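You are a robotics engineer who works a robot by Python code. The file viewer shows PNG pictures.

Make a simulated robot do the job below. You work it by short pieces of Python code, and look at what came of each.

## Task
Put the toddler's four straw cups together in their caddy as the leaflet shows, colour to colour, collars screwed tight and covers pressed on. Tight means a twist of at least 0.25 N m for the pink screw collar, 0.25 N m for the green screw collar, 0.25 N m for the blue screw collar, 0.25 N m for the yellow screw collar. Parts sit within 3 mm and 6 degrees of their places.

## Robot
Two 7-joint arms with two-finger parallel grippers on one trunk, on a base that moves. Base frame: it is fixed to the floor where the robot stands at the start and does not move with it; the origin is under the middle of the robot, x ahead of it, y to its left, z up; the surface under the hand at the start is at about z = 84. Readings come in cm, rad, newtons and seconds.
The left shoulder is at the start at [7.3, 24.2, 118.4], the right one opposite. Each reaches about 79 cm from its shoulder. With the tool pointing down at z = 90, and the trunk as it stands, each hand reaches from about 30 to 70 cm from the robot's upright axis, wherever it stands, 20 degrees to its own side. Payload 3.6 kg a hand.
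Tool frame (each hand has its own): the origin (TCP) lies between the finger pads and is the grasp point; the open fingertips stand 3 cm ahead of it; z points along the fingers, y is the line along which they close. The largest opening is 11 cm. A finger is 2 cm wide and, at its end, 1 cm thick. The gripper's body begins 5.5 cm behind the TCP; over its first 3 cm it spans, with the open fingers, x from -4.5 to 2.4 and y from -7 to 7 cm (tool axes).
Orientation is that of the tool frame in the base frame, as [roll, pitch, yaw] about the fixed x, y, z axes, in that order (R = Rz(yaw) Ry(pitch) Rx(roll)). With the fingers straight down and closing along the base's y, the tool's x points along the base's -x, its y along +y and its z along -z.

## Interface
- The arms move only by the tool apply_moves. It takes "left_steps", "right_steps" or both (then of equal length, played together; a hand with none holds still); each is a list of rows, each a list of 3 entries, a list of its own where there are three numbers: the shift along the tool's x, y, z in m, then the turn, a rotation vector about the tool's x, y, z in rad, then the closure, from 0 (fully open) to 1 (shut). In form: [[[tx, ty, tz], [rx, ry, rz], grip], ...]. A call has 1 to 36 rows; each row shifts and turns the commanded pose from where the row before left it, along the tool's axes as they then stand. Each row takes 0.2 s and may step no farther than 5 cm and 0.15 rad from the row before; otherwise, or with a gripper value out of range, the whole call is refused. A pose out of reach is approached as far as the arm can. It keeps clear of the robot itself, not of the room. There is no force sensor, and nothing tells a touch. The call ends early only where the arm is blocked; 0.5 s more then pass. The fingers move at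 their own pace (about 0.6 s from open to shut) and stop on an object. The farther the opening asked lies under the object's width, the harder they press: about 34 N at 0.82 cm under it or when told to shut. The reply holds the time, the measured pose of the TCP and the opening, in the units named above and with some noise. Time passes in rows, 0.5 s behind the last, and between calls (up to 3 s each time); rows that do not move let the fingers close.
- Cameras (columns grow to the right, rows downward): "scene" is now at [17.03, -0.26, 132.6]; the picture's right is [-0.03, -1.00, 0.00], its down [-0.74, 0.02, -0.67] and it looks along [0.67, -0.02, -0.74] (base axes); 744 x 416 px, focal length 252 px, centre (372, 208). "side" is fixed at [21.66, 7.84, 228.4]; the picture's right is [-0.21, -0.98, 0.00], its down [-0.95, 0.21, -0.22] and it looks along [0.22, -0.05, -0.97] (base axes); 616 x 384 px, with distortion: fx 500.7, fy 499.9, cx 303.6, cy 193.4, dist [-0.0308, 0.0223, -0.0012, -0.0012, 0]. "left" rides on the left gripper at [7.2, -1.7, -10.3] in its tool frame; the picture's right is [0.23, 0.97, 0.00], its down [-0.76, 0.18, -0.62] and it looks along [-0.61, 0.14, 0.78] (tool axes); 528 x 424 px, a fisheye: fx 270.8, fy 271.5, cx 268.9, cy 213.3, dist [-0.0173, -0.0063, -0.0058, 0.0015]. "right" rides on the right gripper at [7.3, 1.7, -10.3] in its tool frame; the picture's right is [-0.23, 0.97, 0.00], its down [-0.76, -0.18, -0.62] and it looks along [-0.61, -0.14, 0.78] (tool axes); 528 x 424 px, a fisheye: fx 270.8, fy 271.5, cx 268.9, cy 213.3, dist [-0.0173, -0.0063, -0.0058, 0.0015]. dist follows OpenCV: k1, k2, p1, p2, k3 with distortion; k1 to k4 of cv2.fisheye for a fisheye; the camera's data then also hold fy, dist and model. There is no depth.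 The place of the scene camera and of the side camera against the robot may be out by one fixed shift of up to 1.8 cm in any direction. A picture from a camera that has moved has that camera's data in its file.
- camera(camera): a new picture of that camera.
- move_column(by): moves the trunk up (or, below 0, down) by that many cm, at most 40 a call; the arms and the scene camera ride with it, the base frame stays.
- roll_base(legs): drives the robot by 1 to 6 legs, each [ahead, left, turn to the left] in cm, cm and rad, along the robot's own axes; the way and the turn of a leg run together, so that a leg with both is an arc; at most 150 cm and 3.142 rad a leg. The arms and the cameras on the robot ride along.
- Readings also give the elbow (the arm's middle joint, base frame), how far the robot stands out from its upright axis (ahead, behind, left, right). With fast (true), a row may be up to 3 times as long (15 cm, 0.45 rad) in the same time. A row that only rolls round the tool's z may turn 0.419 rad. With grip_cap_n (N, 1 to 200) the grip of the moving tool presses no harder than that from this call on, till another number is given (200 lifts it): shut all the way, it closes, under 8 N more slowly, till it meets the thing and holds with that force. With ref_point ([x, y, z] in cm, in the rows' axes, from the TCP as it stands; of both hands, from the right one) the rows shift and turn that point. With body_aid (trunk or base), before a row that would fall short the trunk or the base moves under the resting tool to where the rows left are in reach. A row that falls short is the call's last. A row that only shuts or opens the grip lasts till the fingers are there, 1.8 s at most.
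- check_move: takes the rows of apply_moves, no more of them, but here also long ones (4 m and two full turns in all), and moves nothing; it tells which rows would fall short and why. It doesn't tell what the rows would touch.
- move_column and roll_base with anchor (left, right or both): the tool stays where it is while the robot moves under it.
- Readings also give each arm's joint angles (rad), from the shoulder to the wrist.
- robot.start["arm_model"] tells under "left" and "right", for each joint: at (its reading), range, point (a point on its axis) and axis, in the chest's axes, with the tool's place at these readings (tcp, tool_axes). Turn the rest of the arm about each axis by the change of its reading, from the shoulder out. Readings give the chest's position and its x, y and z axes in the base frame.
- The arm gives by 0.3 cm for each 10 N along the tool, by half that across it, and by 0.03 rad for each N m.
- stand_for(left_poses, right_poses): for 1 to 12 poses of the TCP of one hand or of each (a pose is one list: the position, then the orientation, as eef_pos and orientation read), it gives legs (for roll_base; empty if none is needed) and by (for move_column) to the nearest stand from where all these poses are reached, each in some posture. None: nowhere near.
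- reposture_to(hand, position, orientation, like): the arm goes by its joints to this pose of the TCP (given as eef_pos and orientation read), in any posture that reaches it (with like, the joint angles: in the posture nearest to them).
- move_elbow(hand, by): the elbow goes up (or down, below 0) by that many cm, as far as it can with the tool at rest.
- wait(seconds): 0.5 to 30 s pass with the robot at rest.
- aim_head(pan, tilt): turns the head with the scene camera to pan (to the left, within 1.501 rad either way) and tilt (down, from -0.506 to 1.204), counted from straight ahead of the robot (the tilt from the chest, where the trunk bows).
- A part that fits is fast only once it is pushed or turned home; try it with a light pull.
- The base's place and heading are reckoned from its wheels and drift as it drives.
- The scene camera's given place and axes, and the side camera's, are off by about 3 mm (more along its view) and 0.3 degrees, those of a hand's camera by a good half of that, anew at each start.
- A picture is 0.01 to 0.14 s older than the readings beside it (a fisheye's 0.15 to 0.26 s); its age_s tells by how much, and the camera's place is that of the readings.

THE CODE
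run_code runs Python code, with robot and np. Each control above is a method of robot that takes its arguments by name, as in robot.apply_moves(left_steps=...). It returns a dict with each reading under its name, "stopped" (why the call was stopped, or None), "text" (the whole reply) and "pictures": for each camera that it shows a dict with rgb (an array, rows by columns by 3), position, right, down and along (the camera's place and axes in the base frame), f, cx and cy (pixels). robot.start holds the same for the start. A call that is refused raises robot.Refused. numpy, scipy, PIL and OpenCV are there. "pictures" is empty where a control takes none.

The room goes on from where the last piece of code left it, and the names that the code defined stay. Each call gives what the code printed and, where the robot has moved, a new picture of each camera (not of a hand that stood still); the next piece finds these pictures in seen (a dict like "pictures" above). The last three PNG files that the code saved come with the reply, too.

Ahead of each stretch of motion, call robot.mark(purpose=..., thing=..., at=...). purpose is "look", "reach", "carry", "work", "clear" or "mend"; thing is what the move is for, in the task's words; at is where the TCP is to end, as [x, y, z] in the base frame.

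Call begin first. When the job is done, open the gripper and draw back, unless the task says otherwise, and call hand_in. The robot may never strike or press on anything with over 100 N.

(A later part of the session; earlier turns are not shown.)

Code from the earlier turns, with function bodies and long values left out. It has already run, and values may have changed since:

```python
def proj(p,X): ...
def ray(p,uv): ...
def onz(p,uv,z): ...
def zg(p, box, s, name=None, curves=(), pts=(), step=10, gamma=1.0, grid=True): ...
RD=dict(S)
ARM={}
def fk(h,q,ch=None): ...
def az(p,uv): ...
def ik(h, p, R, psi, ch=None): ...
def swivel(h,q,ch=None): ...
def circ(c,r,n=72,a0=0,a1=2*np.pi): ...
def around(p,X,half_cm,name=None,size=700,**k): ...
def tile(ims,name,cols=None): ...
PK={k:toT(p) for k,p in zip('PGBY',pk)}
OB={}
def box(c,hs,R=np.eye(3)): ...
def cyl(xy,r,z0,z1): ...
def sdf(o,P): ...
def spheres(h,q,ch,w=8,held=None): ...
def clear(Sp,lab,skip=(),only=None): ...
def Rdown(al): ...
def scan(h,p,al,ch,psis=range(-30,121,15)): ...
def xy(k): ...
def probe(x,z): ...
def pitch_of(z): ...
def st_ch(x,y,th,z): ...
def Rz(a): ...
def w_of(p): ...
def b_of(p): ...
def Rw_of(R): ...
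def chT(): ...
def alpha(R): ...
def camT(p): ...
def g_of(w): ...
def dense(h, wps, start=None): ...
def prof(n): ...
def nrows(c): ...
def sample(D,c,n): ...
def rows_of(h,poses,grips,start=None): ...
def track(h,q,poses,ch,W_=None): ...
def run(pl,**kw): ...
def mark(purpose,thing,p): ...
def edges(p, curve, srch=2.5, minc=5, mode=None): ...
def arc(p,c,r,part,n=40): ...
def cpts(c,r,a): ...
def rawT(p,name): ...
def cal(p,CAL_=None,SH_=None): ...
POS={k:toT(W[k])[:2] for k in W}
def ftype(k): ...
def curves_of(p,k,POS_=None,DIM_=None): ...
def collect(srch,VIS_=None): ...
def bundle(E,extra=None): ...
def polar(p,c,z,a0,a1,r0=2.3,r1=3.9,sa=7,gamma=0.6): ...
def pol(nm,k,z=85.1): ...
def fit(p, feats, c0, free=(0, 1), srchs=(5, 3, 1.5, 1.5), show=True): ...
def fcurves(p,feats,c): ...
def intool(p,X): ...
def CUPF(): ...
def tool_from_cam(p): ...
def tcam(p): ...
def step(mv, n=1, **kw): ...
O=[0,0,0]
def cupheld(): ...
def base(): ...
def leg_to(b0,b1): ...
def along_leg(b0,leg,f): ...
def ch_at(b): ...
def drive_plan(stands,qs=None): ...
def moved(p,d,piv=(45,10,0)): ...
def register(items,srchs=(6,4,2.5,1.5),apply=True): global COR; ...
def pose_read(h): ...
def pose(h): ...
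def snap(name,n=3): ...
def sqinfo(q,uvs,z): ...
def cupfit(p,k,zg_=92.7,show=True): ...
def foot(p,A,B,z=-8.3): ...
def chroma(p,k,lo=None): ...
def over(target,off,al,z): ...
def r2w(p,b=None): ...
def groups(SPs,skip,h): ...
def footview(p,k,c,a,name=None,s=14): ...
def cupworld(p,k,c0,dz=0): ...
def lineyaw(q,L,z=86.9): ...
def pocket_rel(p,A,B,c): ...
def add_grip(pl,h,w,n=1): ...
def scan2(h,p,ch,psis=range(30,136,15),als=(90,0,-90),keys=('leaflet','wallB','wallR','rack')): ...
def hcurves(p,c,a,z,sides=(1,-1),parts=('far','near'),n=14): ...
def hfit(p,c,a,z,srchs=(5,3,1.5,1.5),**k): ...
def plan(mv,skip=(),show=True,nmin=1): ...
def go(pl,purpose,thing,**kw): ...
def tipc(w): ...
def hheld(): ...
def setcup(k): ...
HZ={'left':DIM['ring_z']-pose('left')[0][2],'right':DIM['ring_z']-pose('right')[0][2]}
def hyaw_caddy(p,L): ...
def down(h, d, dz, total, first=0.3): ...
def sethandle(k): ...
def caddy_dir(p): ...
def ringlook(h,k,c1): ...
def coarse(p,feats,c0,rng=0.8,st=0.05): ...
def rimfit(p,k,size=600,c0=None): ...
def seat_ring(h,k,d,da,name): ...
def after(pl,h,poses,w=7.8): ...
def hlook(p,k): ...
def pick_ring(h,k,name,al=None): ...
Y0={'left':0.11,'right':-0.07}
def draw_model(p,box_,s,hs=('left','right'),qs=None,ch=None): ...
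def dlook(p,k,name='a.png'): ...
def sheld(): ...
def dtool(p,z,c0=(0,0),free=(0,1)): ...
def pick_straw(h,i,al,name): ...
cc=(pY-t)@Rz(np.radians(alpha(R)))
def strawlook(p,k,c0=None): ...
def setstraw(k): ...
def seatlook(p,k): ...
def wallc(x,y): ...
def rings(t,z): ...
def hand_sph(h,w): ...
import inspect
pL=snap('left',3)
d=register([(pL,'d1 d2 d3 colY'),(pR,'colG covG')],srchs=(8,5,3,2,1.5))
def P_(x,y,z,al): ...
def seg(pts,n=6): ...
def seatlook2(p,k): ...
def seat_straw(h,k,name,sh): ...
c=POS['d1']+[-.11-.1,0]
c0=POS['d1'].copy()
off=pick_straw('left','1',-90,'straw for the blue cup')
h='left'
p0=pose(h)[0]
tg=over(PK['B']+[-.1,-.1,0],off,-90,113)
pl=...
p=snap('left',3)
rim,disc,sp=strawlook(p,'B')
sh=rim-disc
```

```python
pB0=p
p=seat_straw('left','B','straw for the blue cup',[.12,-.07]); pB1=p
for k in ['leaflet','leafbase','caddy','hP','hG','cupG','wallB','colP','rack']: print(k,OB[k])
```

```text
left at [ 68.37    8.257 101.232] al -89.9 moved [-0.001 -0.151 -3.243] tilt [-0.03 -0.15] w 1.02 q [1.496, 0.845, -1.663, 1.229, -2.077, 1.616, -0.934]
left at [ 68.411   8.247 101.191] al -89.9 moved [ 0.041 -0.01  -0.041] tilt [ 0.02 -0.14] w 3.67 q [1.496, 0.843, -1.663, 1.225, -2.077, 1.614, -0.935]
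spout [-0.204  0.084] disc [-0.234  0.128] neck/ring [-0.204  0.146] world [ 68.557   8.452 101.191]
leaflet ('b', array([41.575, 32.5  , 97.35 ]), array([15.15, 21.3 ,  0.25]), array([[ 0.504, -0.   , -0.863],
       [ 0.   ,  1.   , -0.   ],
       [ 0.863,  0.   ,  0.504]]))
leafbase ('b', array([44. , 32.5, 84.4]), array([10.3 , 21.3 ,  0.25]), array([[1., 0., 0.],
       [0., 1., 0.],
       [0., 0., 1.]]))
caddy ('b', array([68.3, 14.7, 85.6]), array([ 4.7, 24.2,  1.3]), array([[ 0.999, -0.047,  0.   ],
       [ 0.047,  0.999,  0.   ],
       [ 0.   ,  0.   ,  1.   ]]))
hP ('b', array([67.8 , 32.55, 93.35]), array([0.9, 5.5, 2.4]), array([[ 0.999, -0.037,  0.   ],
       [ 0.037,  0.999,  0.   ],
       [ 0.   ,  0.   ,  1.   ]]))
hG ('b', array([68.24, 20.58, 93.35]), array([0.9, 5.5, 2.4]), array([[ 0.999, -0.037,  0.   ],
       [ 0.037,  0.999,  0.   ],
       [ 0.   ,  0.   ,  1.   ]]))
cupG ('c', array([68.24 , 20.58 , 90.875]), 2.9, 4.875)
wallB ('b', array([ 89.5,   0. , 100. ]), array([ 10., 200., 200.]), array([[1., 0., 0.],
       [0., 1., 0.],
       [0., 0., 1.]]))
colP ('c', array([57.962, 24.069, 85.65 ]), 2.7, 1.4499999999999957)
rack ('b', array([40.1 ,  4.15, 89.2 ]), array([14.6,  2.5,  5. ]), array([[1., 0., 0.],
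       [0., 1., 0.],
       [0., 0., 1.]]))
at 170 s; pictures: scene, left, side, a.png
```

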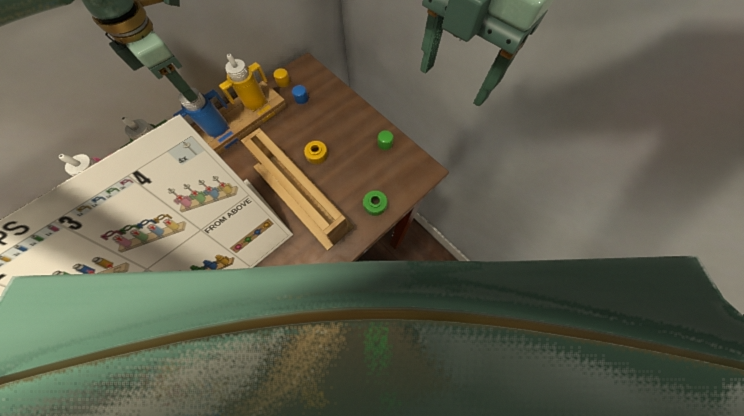

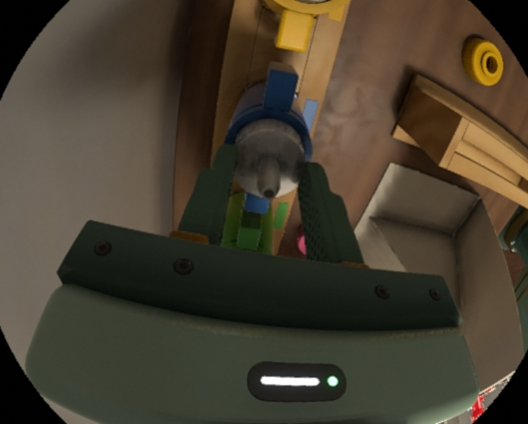

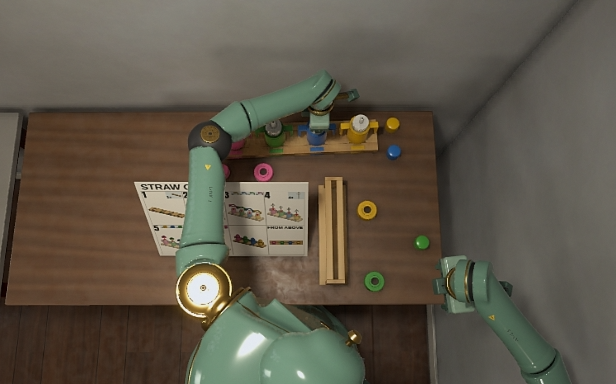

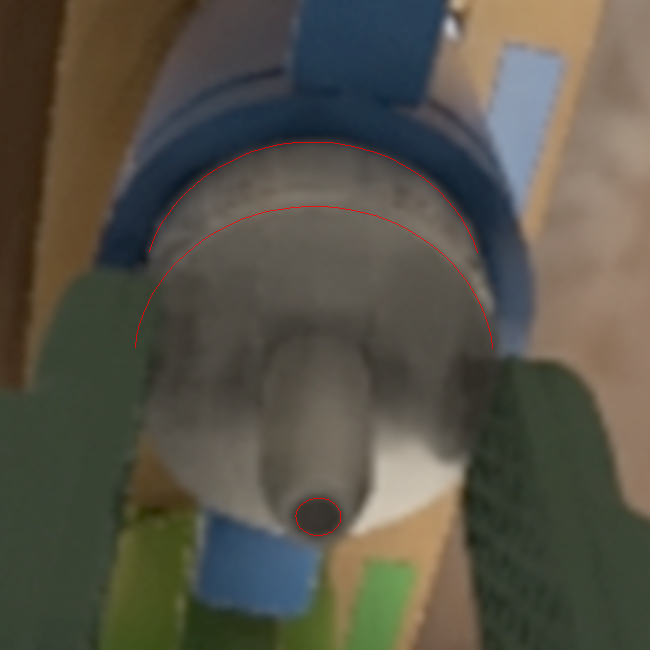

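```python
q=cal(pB0); q1=cal(pB1)
tile([zg(q,(320,130,528,380),3,gamma=.8),zg(q1,(320,130,528,380),3,gamma=.8)],'a.png',2)
print(onz(q,np.array([364,201.]),84.65),onz(q1,np.array([370,216.]),84.65))
print(onz(q,np.array([382,149.]),84.6),onz(q1,np.array([391,164.]),84.6))
```

```text
[51.937 19.417 84.65 ] [51.973 19.395 84.65 ]
[52.916 11.143 84.6  ] [52.776 11.399 84.6  ]
at 170 s; pictures: a.png
```

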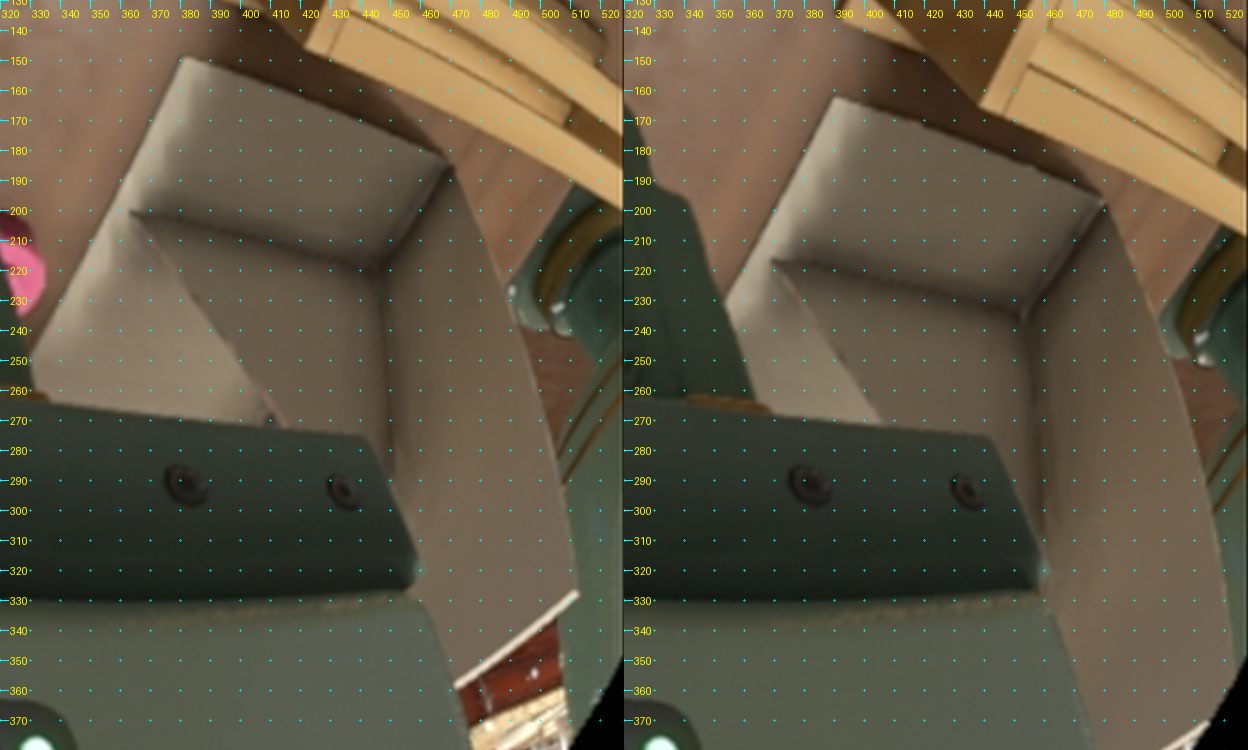

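```python
def ony(p,uv,y):
    d=ray(p,np.array(uv,float)); return p['position']+d*(y-p['position'][1])/d[1]
for uv in[(364,201),(390,235),(416,272)]: print(ony(q,uv,19.4))
for uv in[(370,216),(405,270)]: print(ony(q1,uv,19.4))
# leaflet's top right corner and top edge as seen now
print(proj(q,np.array([[49,11.3,110.5],[49,16,110.5],[33.8,11.4,84.5]])))
```

```text
[51.954 19.4   84.679]
[50.018 19.4   91.394]
[48.321 19.4   97.414]
[51.968 19.4   84.642]
[49.911 19.4   93.876]
[[511.44  328.738]
 [472.738 358.731]
 [471.013 184.46 ]]
at 170 s; pictures: none, as the robot has not moved
```

```python
u=np.array([-.27,0,1]); u/=np.linalg.norm(u); nrm=np.array([u[2],0,-u[0]]); Rg=np.stack([nrm,[0,1,0],u],1)
for nm,y in(('gusR',19.4),('gusL',45.6)):
    OB[nm]=box(np.array([52.1,y,84.6])+u*11-nrm*1.5,[1.5,.3,11],Rg)
OB['colP']=cyl(POS['colP'],2.7,84.4,87.15); OB['covP']=cyl(POS['covP'],2.0,84.4,87.5)
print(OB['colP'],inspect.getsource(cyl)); print(ARM['left']['rg'].T)
def scan3(h,p,als,psis,w,skip,ch=None,held=None):
    ch=ch or chT()
    for al in als:
        for ps in psis:
            qs=[q for q in ik(h,np.array(p,float),Rdown(al),np.radians(ps),ch) if q[5]>0 and q[0]>0]
            if not qs: print(al,ps,'-'); continue
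            print(al,ps,np.round(qs[0],2),groups([spheres(h,qs[0],ch,w,held)],skip+('table',),h))
scan3('left',list(POS['colP'])+[87.8],(-130,-150,-170,170,150),(45,60,75,85),7.2,('colP',))
```

```text
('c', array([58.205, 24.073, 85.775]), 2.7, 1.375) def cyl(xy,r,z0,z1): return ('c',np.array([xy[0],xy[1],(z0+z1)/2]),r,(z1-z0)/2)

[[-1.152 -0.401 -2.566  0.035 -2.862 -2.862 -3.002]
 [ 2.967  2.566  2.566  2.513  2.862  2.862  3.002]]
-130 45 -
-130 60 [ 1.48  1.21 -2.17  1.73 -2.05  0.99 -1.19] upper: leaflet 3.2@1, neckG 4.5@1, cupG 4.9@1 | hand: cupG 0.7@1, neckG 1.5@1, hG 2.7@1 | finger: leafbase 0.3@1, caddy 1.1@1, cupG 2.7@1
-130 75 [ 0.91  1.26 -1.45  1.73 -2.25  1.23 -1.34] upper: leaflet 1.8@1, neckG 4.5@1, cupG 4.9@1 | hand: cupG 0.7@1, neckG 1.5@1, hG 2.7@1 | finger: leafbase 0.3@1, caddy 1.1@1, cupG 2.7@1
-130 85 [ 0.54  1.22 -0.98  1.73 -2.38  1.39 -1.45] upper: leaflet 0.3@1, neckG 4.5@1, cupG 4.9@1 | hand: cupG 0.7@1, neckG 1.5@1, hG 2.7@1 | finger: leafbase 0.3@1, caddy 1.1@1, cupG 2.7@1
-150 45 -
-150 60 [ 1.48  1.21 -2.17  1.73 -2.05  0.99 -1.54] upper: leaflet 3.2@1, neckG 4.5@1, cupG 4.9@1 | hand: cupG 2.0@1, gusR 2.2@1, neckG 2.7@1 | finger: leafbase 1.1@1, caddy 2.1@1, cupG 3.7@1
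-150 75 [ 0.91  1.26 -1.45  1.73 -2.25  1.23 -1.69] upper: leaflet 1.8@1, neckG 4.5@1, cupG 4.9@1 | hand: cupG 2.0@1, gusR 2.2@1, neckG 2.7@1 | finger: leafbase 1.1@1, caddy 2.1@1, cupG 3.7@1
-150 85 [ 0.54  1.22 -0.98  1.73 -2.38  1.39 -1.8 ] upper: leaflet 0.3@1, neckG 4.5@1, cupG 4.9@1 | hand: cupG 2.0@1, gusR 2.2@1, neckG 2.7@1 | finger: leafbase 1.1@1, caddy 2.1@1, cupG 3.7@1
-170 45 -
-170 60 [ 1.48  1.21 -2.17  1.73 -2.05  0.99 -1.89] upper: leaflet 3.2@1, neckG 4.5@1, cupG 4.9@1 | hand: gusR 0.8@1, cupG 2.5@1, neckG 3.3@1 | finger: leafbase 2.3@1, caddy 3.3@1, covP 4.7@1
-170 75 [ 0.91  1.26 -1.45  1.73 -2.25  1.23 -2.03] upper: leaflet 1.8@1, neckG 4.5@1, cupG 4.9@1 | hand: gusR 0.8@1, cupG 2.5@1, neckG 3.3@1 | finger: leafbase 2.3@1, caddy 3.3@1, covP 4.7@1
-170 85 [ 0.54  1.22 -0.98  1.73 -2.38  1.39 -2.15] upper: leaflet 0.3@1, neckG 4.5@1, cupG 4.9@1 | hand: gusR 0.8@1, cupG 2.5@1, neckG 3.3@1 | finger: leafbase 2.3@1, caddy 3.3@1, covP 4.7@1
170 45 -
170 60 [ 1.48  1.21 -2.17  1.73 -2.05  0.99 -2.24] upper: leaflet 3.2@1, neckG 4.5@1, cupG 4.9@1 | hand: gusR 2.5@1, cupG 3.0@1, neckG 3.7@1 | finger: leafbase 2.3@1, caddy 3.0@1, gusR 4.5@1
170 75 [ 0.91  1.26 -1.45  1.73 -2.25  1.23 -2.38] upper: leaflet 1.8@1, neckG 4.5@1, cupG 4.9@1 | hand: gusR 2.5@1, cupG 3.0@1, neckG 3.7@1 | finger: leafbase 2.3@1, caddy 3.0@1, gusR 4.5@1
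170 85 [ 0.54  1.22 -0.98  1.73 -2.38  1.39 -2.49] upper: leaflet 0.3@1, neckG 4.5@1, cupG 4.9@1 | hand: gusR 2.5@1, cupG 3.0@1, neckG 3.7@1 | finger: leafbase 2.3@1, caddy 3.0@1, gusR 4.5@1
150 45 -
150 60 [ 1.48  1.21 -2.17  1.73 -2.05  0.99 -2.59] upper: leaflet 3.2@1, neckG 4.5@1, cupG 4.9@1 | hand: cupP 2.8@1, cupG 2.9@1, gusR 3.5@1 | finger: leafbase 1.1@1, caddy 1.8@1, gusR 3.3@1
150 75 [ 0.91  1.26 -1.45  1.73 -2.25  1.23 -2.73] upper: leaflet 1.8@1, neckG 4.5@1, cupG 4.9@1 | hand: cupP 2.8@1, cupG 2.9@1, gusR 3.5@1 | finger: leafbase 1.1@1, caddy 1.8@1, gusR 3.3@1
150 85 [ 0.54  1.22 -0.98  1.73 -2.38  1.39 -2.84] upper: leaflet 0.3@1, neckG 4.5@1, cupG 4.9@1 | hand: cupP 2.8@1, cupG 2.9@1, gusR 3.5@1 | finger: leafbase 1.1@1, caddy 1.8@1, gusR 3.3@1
at 170 s; pictures: none, as the robot has not moved
```

```python
h='left'; p0=pose(h)[0]; AL=-195; c=over(POS['colP'],(0,Y0[h]),AL,0)[:2]
pl=plan({h:dict(w=[([p0[0],p0[1],108],-90,2.5),([c[0]+1.5,c[1]-2,109],AL+10,3),([c[0],c[1],104],AL,2),([c[0],c[1],96],AL,0,.6)],g=7.3,at=.3)})
after(pl,h,seg([list(c)+[96,AL],list(c)+[87.8,AL]]),7.3)
qs=pl[h]['qs']; print([int(np.degrees(swivel(h,q_,chT()))) for q_ in qs])
for ps in(84,75,70,65,60,55):
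    qq_=[q_ for q_ in ik(h,p0,Rdown(-90),np.radians(ps),chT()) if q_[5]>0 and q_[0]>0]
    if not qq_: print(ps,'-'); continue
    tr=track(h,qq_[0],pl[h]['poses']+seg([list(c)+[96,AL],list(c)+[87.8,AL]]),chT())
    print(ps,'elbow',fk(h,qq_[0],chT())[2][3].round(1),'-> sw %.0f'%np.degrees(swivel(h,tr[-1],chT())),tr[-1].round(2),groups([spheres(h,q_,chT(),7.3) for q_ in tr[4:]],('colP','table'),h))
print(RD['left_elbow'] if 'left_elbow' in RD else [k for k in RD])
```

```text
left 20 rows (halves): upper: leaflet 4.2@38 | hand: leaflet -1.2@35, wallB 4.0@3, gusR 4.3@40 | finger: neckB 0.9@1, spoutB 1.0@2, cupB 3.0@1
   q end [ 1.57  1.38 -2.    1.9  -2.12  1.31 -2.47] margin j7 0.42 sw [83, 84, 83, 84, 76, 72] miss 0.00
  arm to arm 36.5 | check: every row is in reach
  then [ 1.38  1.24 -2.04  1.73 -2.09  1.04 -2.36] margin j3 0.53 sw 63 upper: leaflet 3.0@6, neckG 4.5@6, cupG 4.9@6 | hand: leaflet 0.9@1, cupG 3.1@6, gusR 3.2@6 | finger: table 0.6@6, colP 0.9@5, leafbase 2.0@6
[83, 84, 84, 84, 84, 83, 83, 83, 83, 83, 83, 84, 84, 84, 83, 80, 76, 74, 72, 72]
84 elbow [ 53.3  32.2 126.3] -> sw 63 [ 1.37  1.24 -2.03  1.73 -2.09  1.04 -2.36] upper: leaflet 3.0@22, neckG 4.5@22, cupG 4.9@22 | hand: leaflet -0.8@14, cupG 3.1@22, gusR 3.2@22 | finger: leafbase 2.0@22, caddy 2.6@22, gusR 4.2@22
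75 elbow [ 53.5  31.6 128.6] -> sw 58 [ 1.53  1.2  -2.24  1.73 -2.03  0.96 -2.31] upper: leaflet 3.4@22, neckG 4.5@22, cupG 4.9@22 | hand: leaflet -0.8@14, cupG 3.1@22, gusR 3.2@22 | finger: leafbase 2.0@22, caddy 2.6@22, gusR 4.2@22
70 elbow [ 53.6  31.2 129.8] -> sw 55 [ 1.61  1.18 -2.35  1.73 -1.99  0.91 -2.29] upper: leaflet 3.6@22, neckG 4.5@22, cupG 4.9@22 | hand: leaflet -0.8@14, cupG 3.1@22, gusR 3.2@22 | finger: leafbase 2.0@22, caddy 2.6@22, gusR 4.2@22
65 elbow [ 53.5  30.6 131. ] -> sw 52 [ 1.68  1.15 -2.45  1.73 -1.95  0.86 -2.27] upper: leaflet 3.7@22, neckG 4.5@22, cupG 4.9@22 | hand: leaflet -0.8@14, cupG 3.1@22, gusR 3.2@22 | finger: leafbase 2.0@22, caddy 2.6@22, gusR 4.2@22
60 elbow [ 53.5  30.  132.1] -> sw 51 [ 1.71  1.13 -2.49  1.73 -1.93  0.84 -2.25] upper: leaflet 3.7@21, neckG 4.5@22, cupG 4.9@22 | hand: leaflet -0.8@14, cupG 3.1@22, gusR 3.2@22 | finger: leafbase 2.0@22, caddy 2.6@22, gusR 4.2@22
55 elbow [ 53.3  29.3 133.1] -> sw 51 [ 1.71  1.13 -2.49  1.73 -1.93  0.84 -2.25] upper: leaflet 3.7@21, neckG 4.5@22, cupG 4.9@22 | hand: leaflet -0.8@14, cupG 3.1@22, gusR 3.2@22 | finger: leafbase 2.0@22, caddy 2.6@22, gusR 4.2@22
[59.41, 19.89, 126.51]
at 170 s; pictures: scene, side
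```

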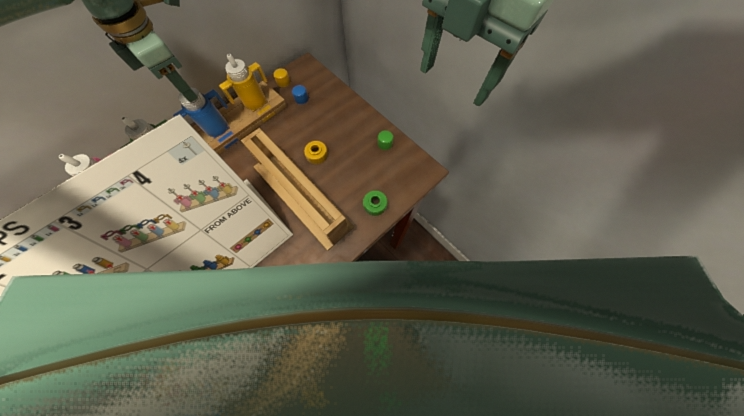

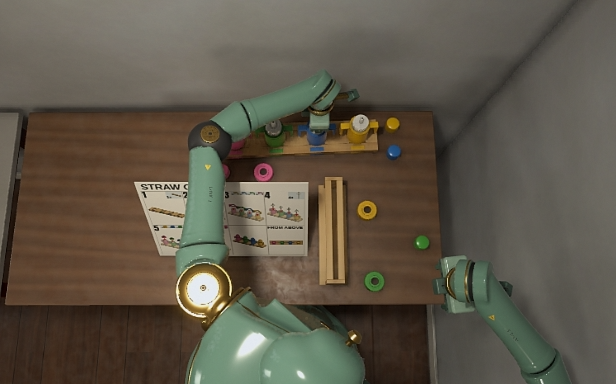

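```python
def hclear(h,p,al,w,skip,sl=slice(36,None)):
    Hs=hand_sph(h,w)[sl]; X=Hs[:,:3]@Rdown(al).T+p; X=np.r_[X,[p+[0,0,19]]]; rr=np.r_[Hs[:,3],4.9]
    return min(((sdf(o,X)-rr).min(),k) for k,o in OB.items() if k not in skip)
cP2=POS['colP']
for al in(-145,-155,-185,-195,-205,-215):
    s=''
    for z in(106,102,99,96,93,91,87.8):
        best=max((hclear('left',np.array([cP2[0]+dx,cP2[1]+dy,z]),al,7.3,('table',))[0]-.05*np.hypot(dx,dy),dx,dy) for dx in(np.arange(0,5.1,.5) if z>92 else[0]) for dy in((-1,0,1,2) if z>92 else[0]))
        s+=' z%.0f:%.1f(%.1f,%.0f)'%((z,)+best)
    print(al,s)
```

```text
-145  z106:8.3(5.0,0) z102:6.5(5.0,2) z99:4.2(3.0,2) z96:3.4(1.0,0) z93:2.9(0.0,-1) z91:2.3(0.0,0) z88:1.6(0.0,0)
-155  z106:8.1(5.0,0) z102:5.9(5.0,0) z99:4.2(4.0,-1) z96:3.3(2.0,-1) z93:3.3(0.5,-1) z91:2.5(0.0,0) z88:1.7(0.0,0)
-185  z106:6.9(5.0,0) z102:4.3(5.0,0) z99:3.6(5.0,0) z96:3.1(3.5,1) z93:3.0(1.5,0) z91:2.3(0.0,0) z88:1.9(0.0,0)
-195  z106:6.9(5.0,0) z102:4.3(5.0,0) z99:3.5(5.0,0) z96:3.0(3.5,0) z93:2.9(1.5,0) z91:2.7(0.0,0) z88:3.1(0.0,0)
-205  z106:7.0(5.0,0) z102:4.4(5.0,0) z99:3.7(5.0,0) z96:3.1(3.5,0) z93:3.1(1.5,-1) z91:2.9(0.0,0) z88:3.0(0.0,0)
-215  z106:7.2(5.0,0) z102:4.8(5.0,0) z99:4.1(5.0,0) z96:3.2(3.5,0) z93:3.0(1.0,0) z91:3.2(0.0,0) z88:2.7(0.0,0)
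at 170 s; pictures: none, as the robot has not moved
```

```python
h='left'; p0=pose(h)[0]; AL=-203; c=over(POS['colP'],(0,Y0[h]),AL,0)[:2]
pl=plan({h:dict(w=[([p0[0],p0[1],107.5],-90,2.5),([c[0]+4.5,c[1]-1.5,107],AL+8,2.5),([c[0]+4.2,c[1],99.3],AL,2,.8),([c[0]+1.2,c[1],93],AL,0,.6)],g=7.2,at=.25)})
after(pl,h,seg([[c[0]+1.2,c[1],93,AL],list(c)+[90.5,AL],list(c)+[87.8,AL]]),7.2)
for (ps,R),q_ in zip(pl[h]['poses'],pl[h]['qs']): print(ps.round(1),round(alpha(R)),clear(*spheres(h,q_,chT(),7.2),only=('finger',)),clear(*spheres(h,q_,chT(),7.2),only=('hand','cam')))
```

```text
left 22 rows (halves): upper: leaflet 5.2@44 | hand: leaflet 2.5@37, neckP 3.2@44, spoutP 3.6@39 | finger: neckB 0.9@1, spoutB 1.0@2, hP 2.5@36
   q end [ 1.49  1.32 -1.99  1.8  -2.09  1.21 -2.61] margin j7 0.23 sw [83, 83, 82, 82, 78, 69, 69] miss 0.00
  arm to arm 37.8 | check: every row is in reach
  then [ 1.36  1.24 -2.02  1.73 -2.1   1.05 -2.5 ] margin j7 0.40 sw 64 upper: leaflet 3.0@12, neckG 4.5@12, cupG 4.9@12 | hand: leaflet 2.9@1, cupP 3.0@11, cupG 3.1@12 | finger: table 0.6@12, colP 0.8@11, leafbase 1.5@12
[ 68.4   8.2 102.3] -90 (2.04, 'neckB', 'finger') (4.0, 'wallB', 'hand')
[ 68.4   8.2 104.5] -90 (2.99, 'spoutB', 'finger') (4.0, 'wallB', 'hand')
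[ 68.2   8.8 106.8] -94 (4.22, 'spoutB', 'finger') (4.16, 'wallB', 'hand')
[ 67.8   9.9 107.4] -102 (4.31, 'spoutB', 'finger') (4.55, 'wallB', 'hand')
[ 67.3  11.  107.4] -110 (4.07, 'spoutB', 'finger') (5.05, 'wallB', 'hand')
[ 66.9  12.1 107.4] -118 (3.89, 'spoutB', 'finger') (5.65, 'wallB', 'hand')
[ 66.5  13.1 107.3] -126 (3.84, 'spoutB', 'finger') (6.35, 'wallB', 'hand')
[ 66.1  14.2 107.3] -133 (3.98, 'spoutB', 'finger') (7.15, 'wallB', 'hand')
[ 65.6  15.3 107.3] -141 (4.37, 'spoutB', 'finger') (8.03, 'wallB', 'hand')
[ 65.2  16.4 107.2] -149 (5.02, 'spoutB', 'finger') (9.0, 'wallB', 'hand')
[ 64.8  17.5 107.2] -157 (5.19, 'spoutG', 'finger') (9.56, 'wallB', 'hand')
[ 64.4  18.5 107.1] -165 (5.33, 'spoutG', 'finger') (9.41, 'leaflet', 'cam')
[ 63.9  19.6 107.1] -173 (5.65, 'spoutG', 'finger') (8.79, 'leaflet', 'cam')
[ 63.5  20.7 107.1] 179 (6.0, 'spoutG', 'finger') (8.29, 'leaflet', 'cam')
[ 63.1  21.7 106.7] 172 (5.94, 'spoutG', 'finger') (7.7, 'leaflet', 'cam')
[ 62.8  22.8 105.7] 165 (5.78, 'spoutG', 'finger') (6.63, 'leaflet', 'cam')
[ 62.6  23.6 102.5] 160 (4.14, 'neckP', 'finger') (4.27, 'leaflet', 'cam')
[62.2 24.1 99.2] 157 (2.48, 'hP', 'finger') (2.86, 'leaflet', 'cam')
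[61.2 24.2 96.6] 157 (2.9, 'cupP', 'finger') (2.54, 'leaflet', 'cam')
[60.3 24.2 94.8] 157 (3.28, 'cupP', 'finger') (2.71, 'leaflet', 'cam')
[59.7 24.2 93.6] 157 (3.54, 'colP', 'finger') (2.82, 'leaflet', 'cam')
[59.4 24.2 93. ] 157 (2.96, 'colP', 'finger') (2.88, 'leaflet', 'cam')
at 170 s; pictures: scene, side
```

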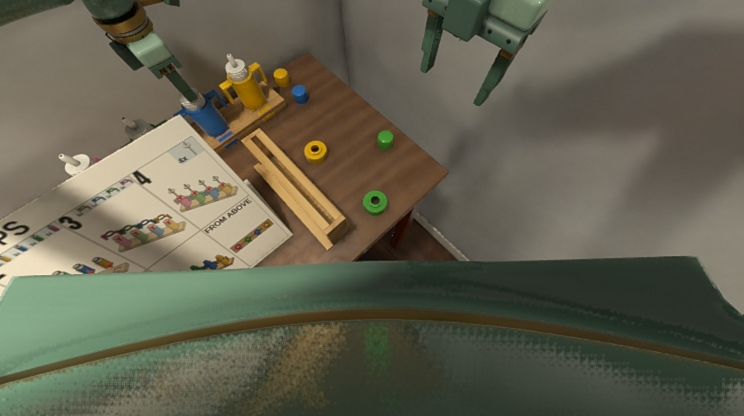

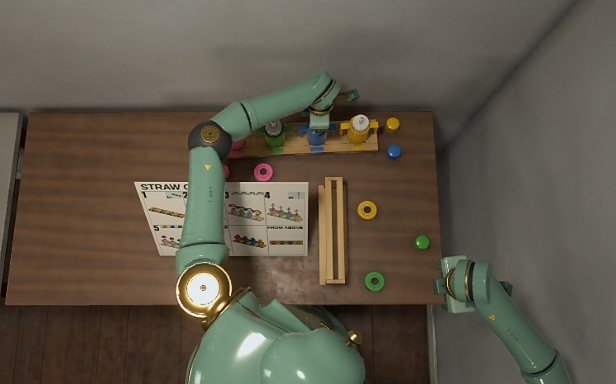

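```python
r=go(pl,'reach','pink screw collar')
p=snap('left',3); q=cal(p)
Fc=[(1.03,87.15,'near'),(2.65,86.65,'far')]; cP=fit(q,Fc,coarse(q,Fc,POS['colP'],rng=.8),srchs=(2,1.5,1.5))
around(q,cP+[0,0,86],4.5,'a.png',size=700,curves=fcurves(q,Fc,cP),grid=False)
print(groups([spheres(h,RD[h+'_joint angles'],chT(),7.2)],(),h))
```

```text
left at [59.328 24.127 92.961] al 156.9 err [-0.12  -0.048 -0.039] [ 0.07  0.2  -0.11] w 7.26 q [1.414, 1.307, -1.927, 1.78, -2.098, 1.215, -2.618] sw 70
  fit [57.598 23.943  0.   ] [(40, -0.1, 0.1), (40, -0.2, 0.2)]
upper: leaflet 5.2@1 | hand: leaflet 2.8@1, neckP 3.2@1, neckG 3.8@1 | finger: colP 3.0@1, caddy 3.4@1, cupP 4.0@1
at 175 s; pictures: scene, left, side, a.png
```

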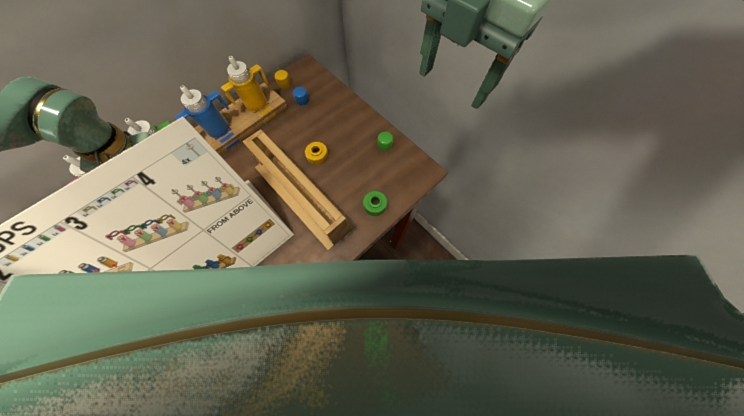

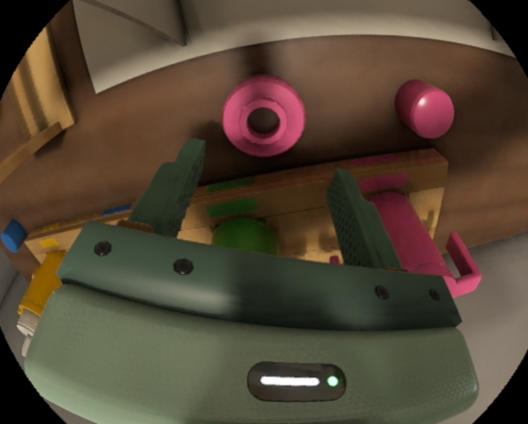

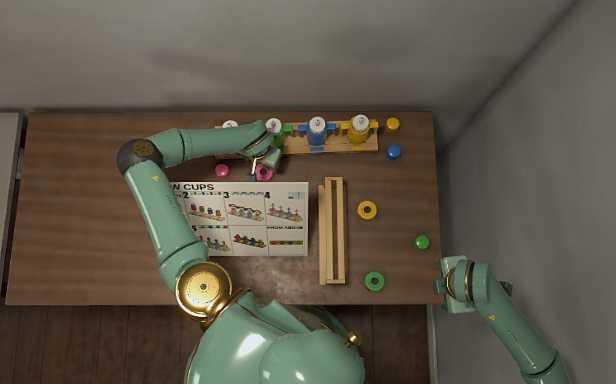

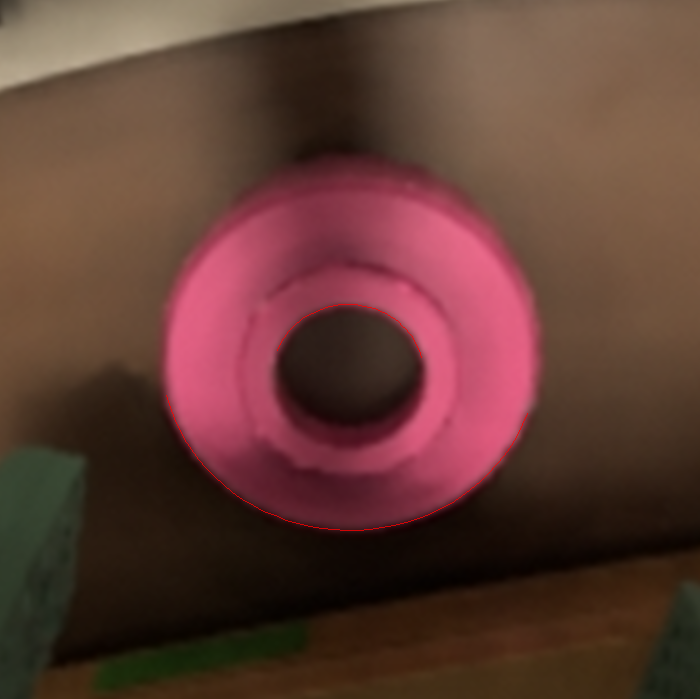

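```python
pC=p
Fv=[(1.88,87.49,'far')]; vP2=fit(q,Fv,coarse(q,Fv,POS['covP'],rng=1.2),srchs=(2,1.5,1.5))
qL=cal(moved(pL,d)); cL=fit(qL,Fc,coarse(qL,Fc,POS['colP'],rng=1.),srchs=(2,1.5,1.5))
print(q['position'],qL['position']); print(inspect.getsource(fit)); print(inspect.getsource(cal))
tile([around(q,vP2+[0,0,86],4.5,size=450,curves=fcurves(q,Fv,vP2),grid=False),around(qL,cL+[0,0,86],4.5,size=450,curves=fcurves(qL,Fc,cL),grid=False)],'a.png',2)
print(onz(q,np.array([95,93.]),84.6), onz(q,np.array([185,46.]),84.65))
```

```text
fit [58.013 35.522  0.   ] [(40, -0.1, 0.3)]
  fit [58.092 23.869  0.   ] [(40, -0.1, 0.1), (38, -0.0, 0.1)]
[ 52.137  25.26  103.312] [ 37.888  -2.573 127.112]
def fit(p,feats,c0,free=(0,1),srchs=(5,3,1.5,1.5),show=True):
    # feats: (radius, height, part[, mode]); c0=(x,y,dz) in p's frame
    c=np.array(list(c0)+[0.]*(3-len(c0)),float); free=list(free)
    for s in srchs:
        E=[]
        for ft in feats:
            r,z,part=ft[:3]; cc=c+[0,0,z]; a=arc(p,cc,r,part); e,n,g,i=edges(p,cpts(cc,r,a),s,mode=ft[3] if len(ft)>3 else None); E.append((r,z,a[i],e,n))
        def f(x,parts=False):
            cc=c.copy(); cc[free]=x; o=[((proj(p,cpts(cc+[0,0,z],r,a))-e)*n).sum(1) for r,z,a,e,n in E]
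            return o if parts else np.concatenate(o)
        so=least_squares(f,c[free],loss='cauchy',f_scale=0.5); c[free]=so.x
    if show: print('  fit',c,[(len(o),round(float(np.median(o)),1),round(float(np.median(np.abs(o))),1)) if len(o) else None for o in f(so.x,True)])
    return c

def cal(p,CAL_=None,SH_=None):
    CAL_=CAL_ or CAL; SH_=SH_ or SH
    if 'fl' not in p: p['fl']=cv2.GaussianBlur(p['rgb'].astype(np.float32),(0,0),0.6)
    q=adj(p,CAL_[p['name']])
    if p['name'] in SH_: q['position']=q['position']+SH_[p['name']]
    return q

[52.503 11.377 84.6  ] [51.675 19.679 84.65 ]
at 175 s; pictures: a.png
```

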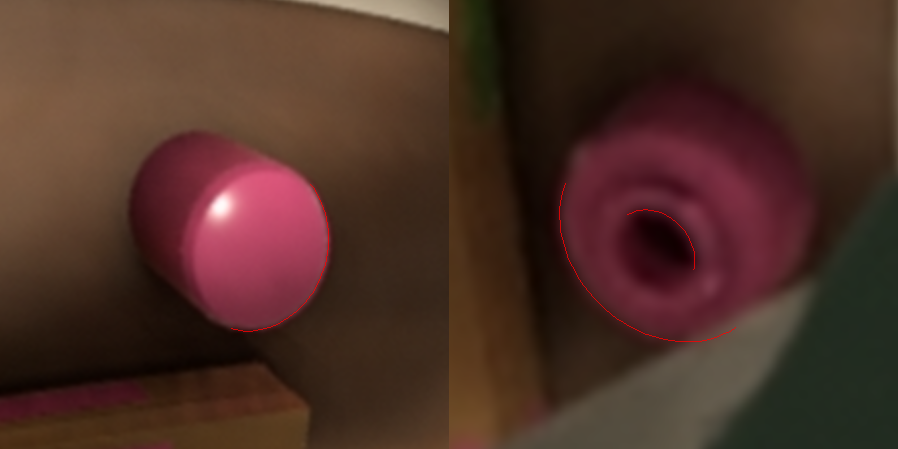

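```python
c=np.array([57.73,24.06]); POS['colP']=c; OB['colP']=cyl(c,2.7,84.4,87.15)
pl=plan({h:dict(w=[([c[0],c[1],90.6],AL,1,.5),([c[0],c[1],87.85],AL,0,.4)])})
r=go(pl,'reach','pink screw collar')
def collook(p,ztop,c0=None,name='a.png',free=(0,1)):
    # collar in level tool axes; ztop = height of its shoulder relative to the TCP
    qq=tcam(p); F=[(1.03,ztop+.5,(-80,80)),(2.65,ztop,(125,235))]
    c=fit(qq,F,coarse(qq,F,(0,Y0[p['name']]) if c0 is None else c0,rng=.6),srchs=(2,1.5,1.5),free=free)
    around(qq,c+[0,0,ztop],4.5,name,size=800,curves=fcurves(qq,F,c)+[circ(c+[0,0,ztop],2.65),circ(c+[0,0,ztop-2.25],2.65)],grid=False,gamma=.8); return c
p=snap('left',3); cc=collook(p,86.65-p['tool'][0][2]); print(p['tool'][0]+Rz(np.radians(alpha(p['tool'][1])))@cc)
```

```text
left 96 rows (halves): upper: leaflet -3.1@43, gusR -1.1@43, neckG 5.1@192 | hand: gusR -1.9@43, leaflet -0.8@43, spoutG 1.0@98 | finger: table -0.9@43, gusR -0.9@43, leafbase -0.7@41
   q end [-1.23  2.32  0.16  1.73 -4.5  -0.42 -5.16] margin j7 -2.16 sw [69, 41, -9, 1, 8, 24, 24] miss 14.53
  arm to arm 34.4 | check: left hand would fall short: row 10, 11, 12, 13, 14, 15, 16, 17, 18, 19, 20, 21, 22, 23, 24, 25, 26, 27, 28, 29, 30, 31, 32, 33, 34, 35, 36 (row 10: joint 3, 7 at its end (1 is at the shoulder); short by 0.1 cm and 0.07 rad; another posture of the arm reaches the last pose; with body_aid the robot looks for a place from which the rows are in reach)
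Traceback (most recent call last):
  File "code123", line 3, in <module>
    r=go(pl,'reach','pink screw collar')
  File "code54", line 24, in go
    assert all(o['ok'] for o in pl.values()),'plan not clear'
           ~~~^^^^^^^^^^^^^^^^^^^^^^^^^^^^^^
AssertionError: plan not clear
at 175 s; pictures: scene, side
```

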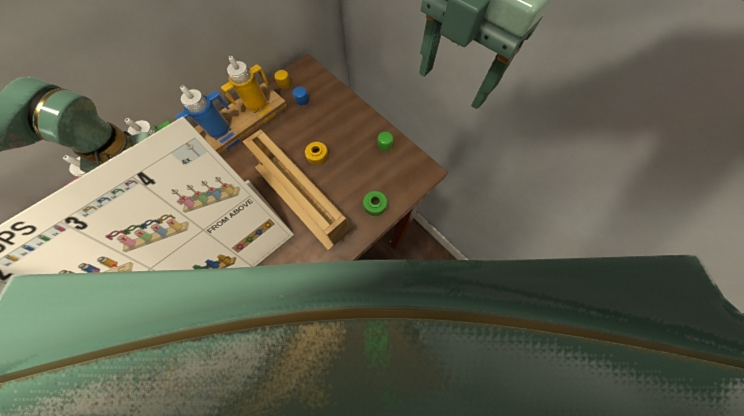

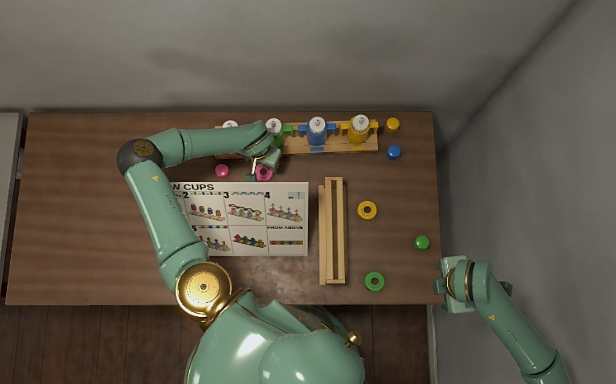

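```python
AL=157
pl=plan({h:dict(w=[([c[0],c[1],90.6],AL,1,.5),([c[0],c[1],87.85],AL,0,.4)])})
def collook(p,ztop,c0=None,name='a.png',free=(0,1)):
    # collar in level tool axes; ztop = height of its shoulder relative to the TCP
    qq=tcam(p); F=[(1.03,ztop+.5,(-80,80)),(2.65,ztop,(125,235))]
    c=fit(qq,F,coarse(qq,F,(0,Y0[p['name']]) if c0 is None else c0,rng=.6),srchs=(2,1.5,1.5),free=free)
    around(qq,c+[0,0,ztop],4.5,name,size=800,curves=fcurves(qq,F,c)+[circ(c+[0,0,ztop],2.65),circ(c+[0,0,ztop-2.25],2.65)],grid=False,gamma=.8); return c
assert len(pl[h]['rows'])<10
r=go(pl,'reach','pink screw collar')
p=snap('left',3); cc=collook(p,86.65-p['tool'][0][2]); print(p['tool'][0]+Rz(np.radians(alpha(p['tool'][1])))@cc)
```

```text
left 5 rows (halves): upper: leaflet 2.6@10, neckG 5.0@10, cupG 5.3@10 | hand: leaflet 2.7@4, neckP 3.3@1, cupP 3.5@9 | finger: table 0.6@10, colP 1.0@7, leafbase 1.0@10
   q end [ 1.29  1.23 -1.95  1.73 -2.13  1.06 -2.49] margin j7 0.41 sw [69, 67, 66, 65, 64, 64] miss 0.00
  arm to arm 39.1 | check: every row is in reach
left at [57.785 24.144 87.817] al 157.0 err [ 0.055  0.084 -0.033] [-0.22  0.01  0.  ] w 7.26 q [1.319, 1.234, -1.99, 1.728, -2.112, 1.038, -2.484] sw 64
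  fit [0.034 0.232 0.   ] [(38, -0.3, 0.3), (40, -0.5, 0.5)]
[57.663 23.944 87.817]
at 176 s; pictures: scene, left, side, a.png
```

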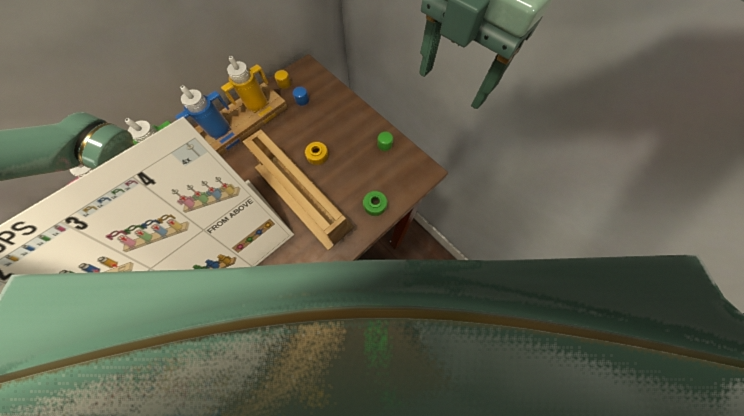

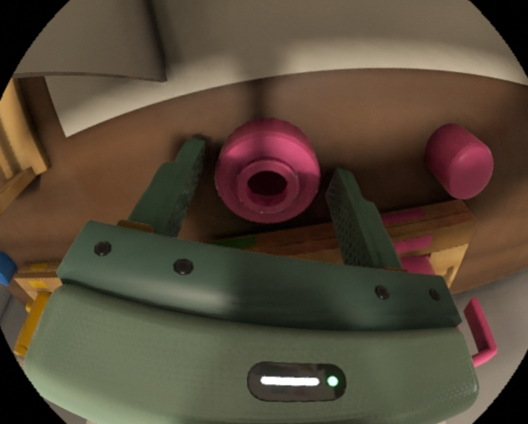

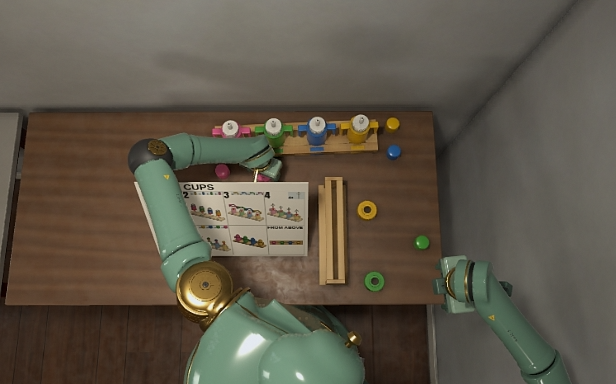

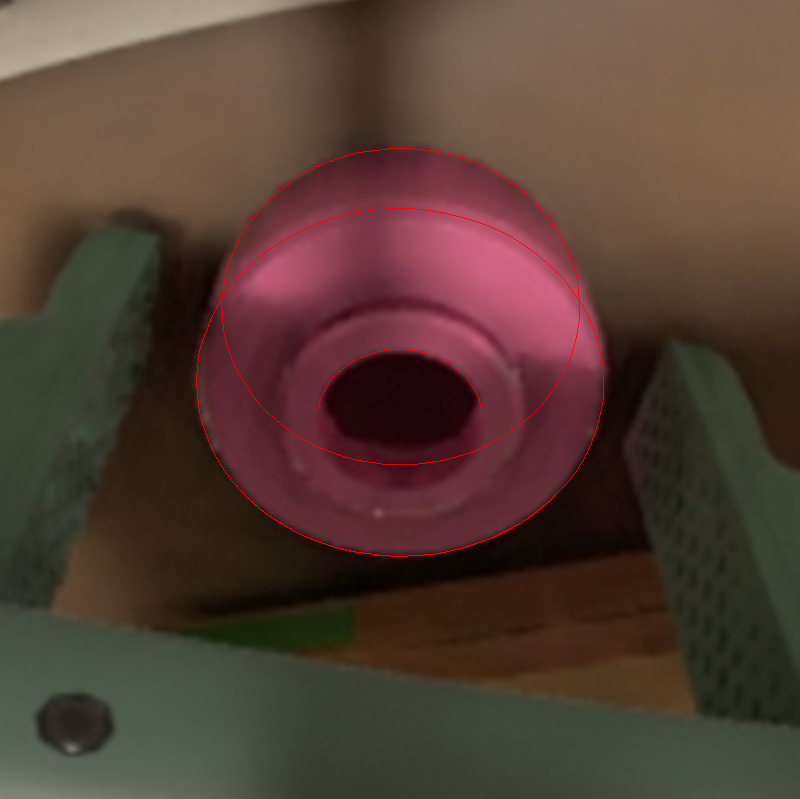

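```python
mark('reach','pink screw collar',pose(h)[0])
r=step({h:[(O,O,0)]},grip_cap_n=14); print(r['text'])
p=snap('left',4); zg0=p['tool'][0][2]; cc=collook(p,86.65-87.83); pHold=p
```

```text
left at [57.817 24.169 87.856] al 156.9 moved [0.033 0.025 0.039] tilt [-0.19  0.09] w 5.52 q [1.319, 1.234, -1.988, 1.726, -2.108, 1.04, -2.489]
time_s: 178.0
left_eef_pos: [61.84, 10.98, 87.85]
left_orientation: [-3.137, 0.001, 2.516]
left_gripper_width: 5.52
left_joint angles: [1.319, 1.234, -1.988, 1.726, -2.108, 1.04, -2.489]
left_elbow: [58.7, 33.01, 125.58]
right_eef_pos: [18.93, -23.07, 116.91]
right_orientation: [-3.141, -0.006, -1.702]
right_gripper_width: 7.62
right_joint angles: [1.55, 0.599, -1.297, 2.037, -2.36, 2.276, 1.36]
right_elbow: [-7.15, -33.59, 129.37]
left joints allow a turn about the tool's z of: [0.524, -5.585]
trunk travel left (down, up): [-42.0, 34.3]
robot x, y, heading: [6.77, 15.03, -0.951]
stands out: [44.7, 29.6, 59.5, 46.2]
chest position: [7.85, 13.37, 130.72]
chest axes: [[0.581, -0.8116, -0.0616], [0.8131, 0.5821, -0.0002], [0.036, -0.05, 0.9981]]
head pan, tilt: [-0.03, 1.199]
  fit [-0.049  0.17   0.   ] [(39, -0.1, 0.1), (40, -0.1, 0.1)]
at 178 s; pictures: scene, left, side, a.png
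```

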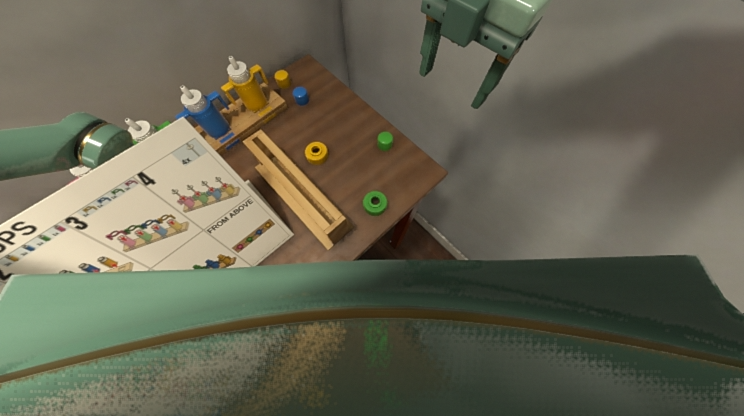

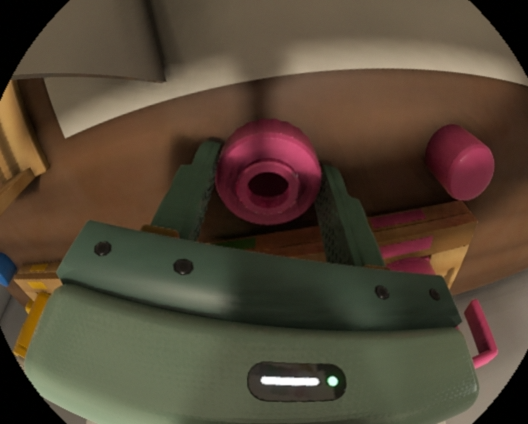

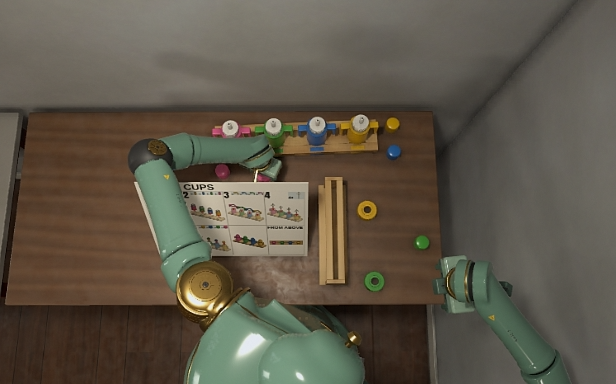

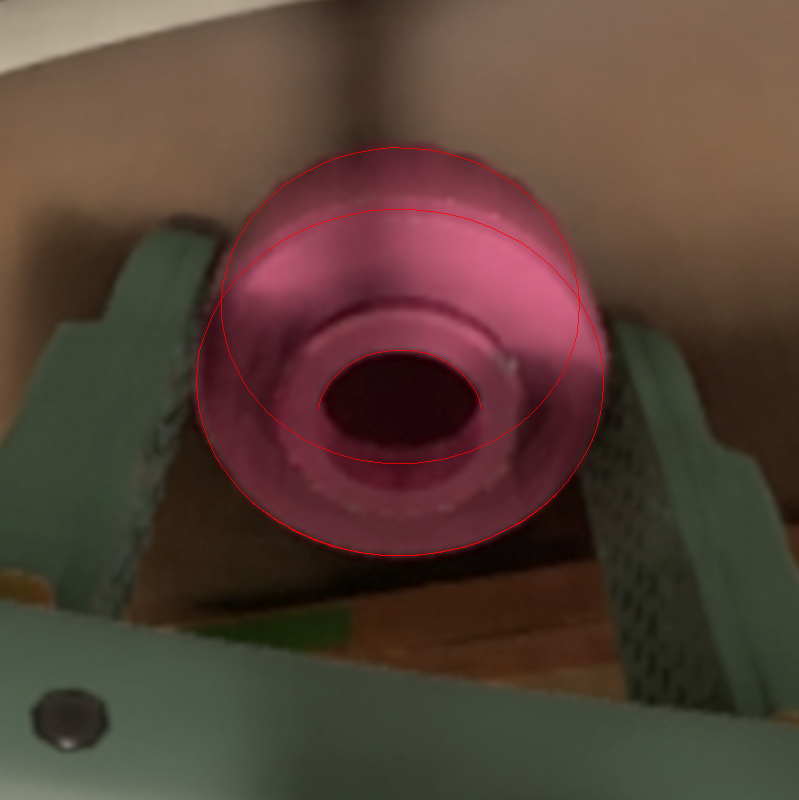

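```python
VW={'L':cal(moved(pL,d)),'B0':cal(pB0),'B1':cal(pB1),'C':cal(pC),'H':cal(pHold)}
ims=[]
for X in([52.7,11.3,84.5],[51.85,19.5,84.6]):
    for k,v in VW.items():
        uv=proj(v,np.array([X]))[0]; x0,y0=int(uv[0])-15,int(uv[1])-15
        ims.append(zg(v,(x0,y0,x0+30,y0+30),10,curves=[circ(np.array(X),.03)],gamma=.7)); print(k,uv.round(1),end='; ')
    print()
tile(ims,'a.png',5)
```

```text
L [163.9 102.6]; B0 [382.6 150.1]; B1 [391.5 163.1]; C [95.7 95.1]; H [ 65.5 137.1]; 
L [166.5 146.7]; B0 [364.2 201.4]; B1 [370.3 216.5]; C [183.4  49. ]; H [162.3  83. ];
at 178 s; pictures: a.png
```

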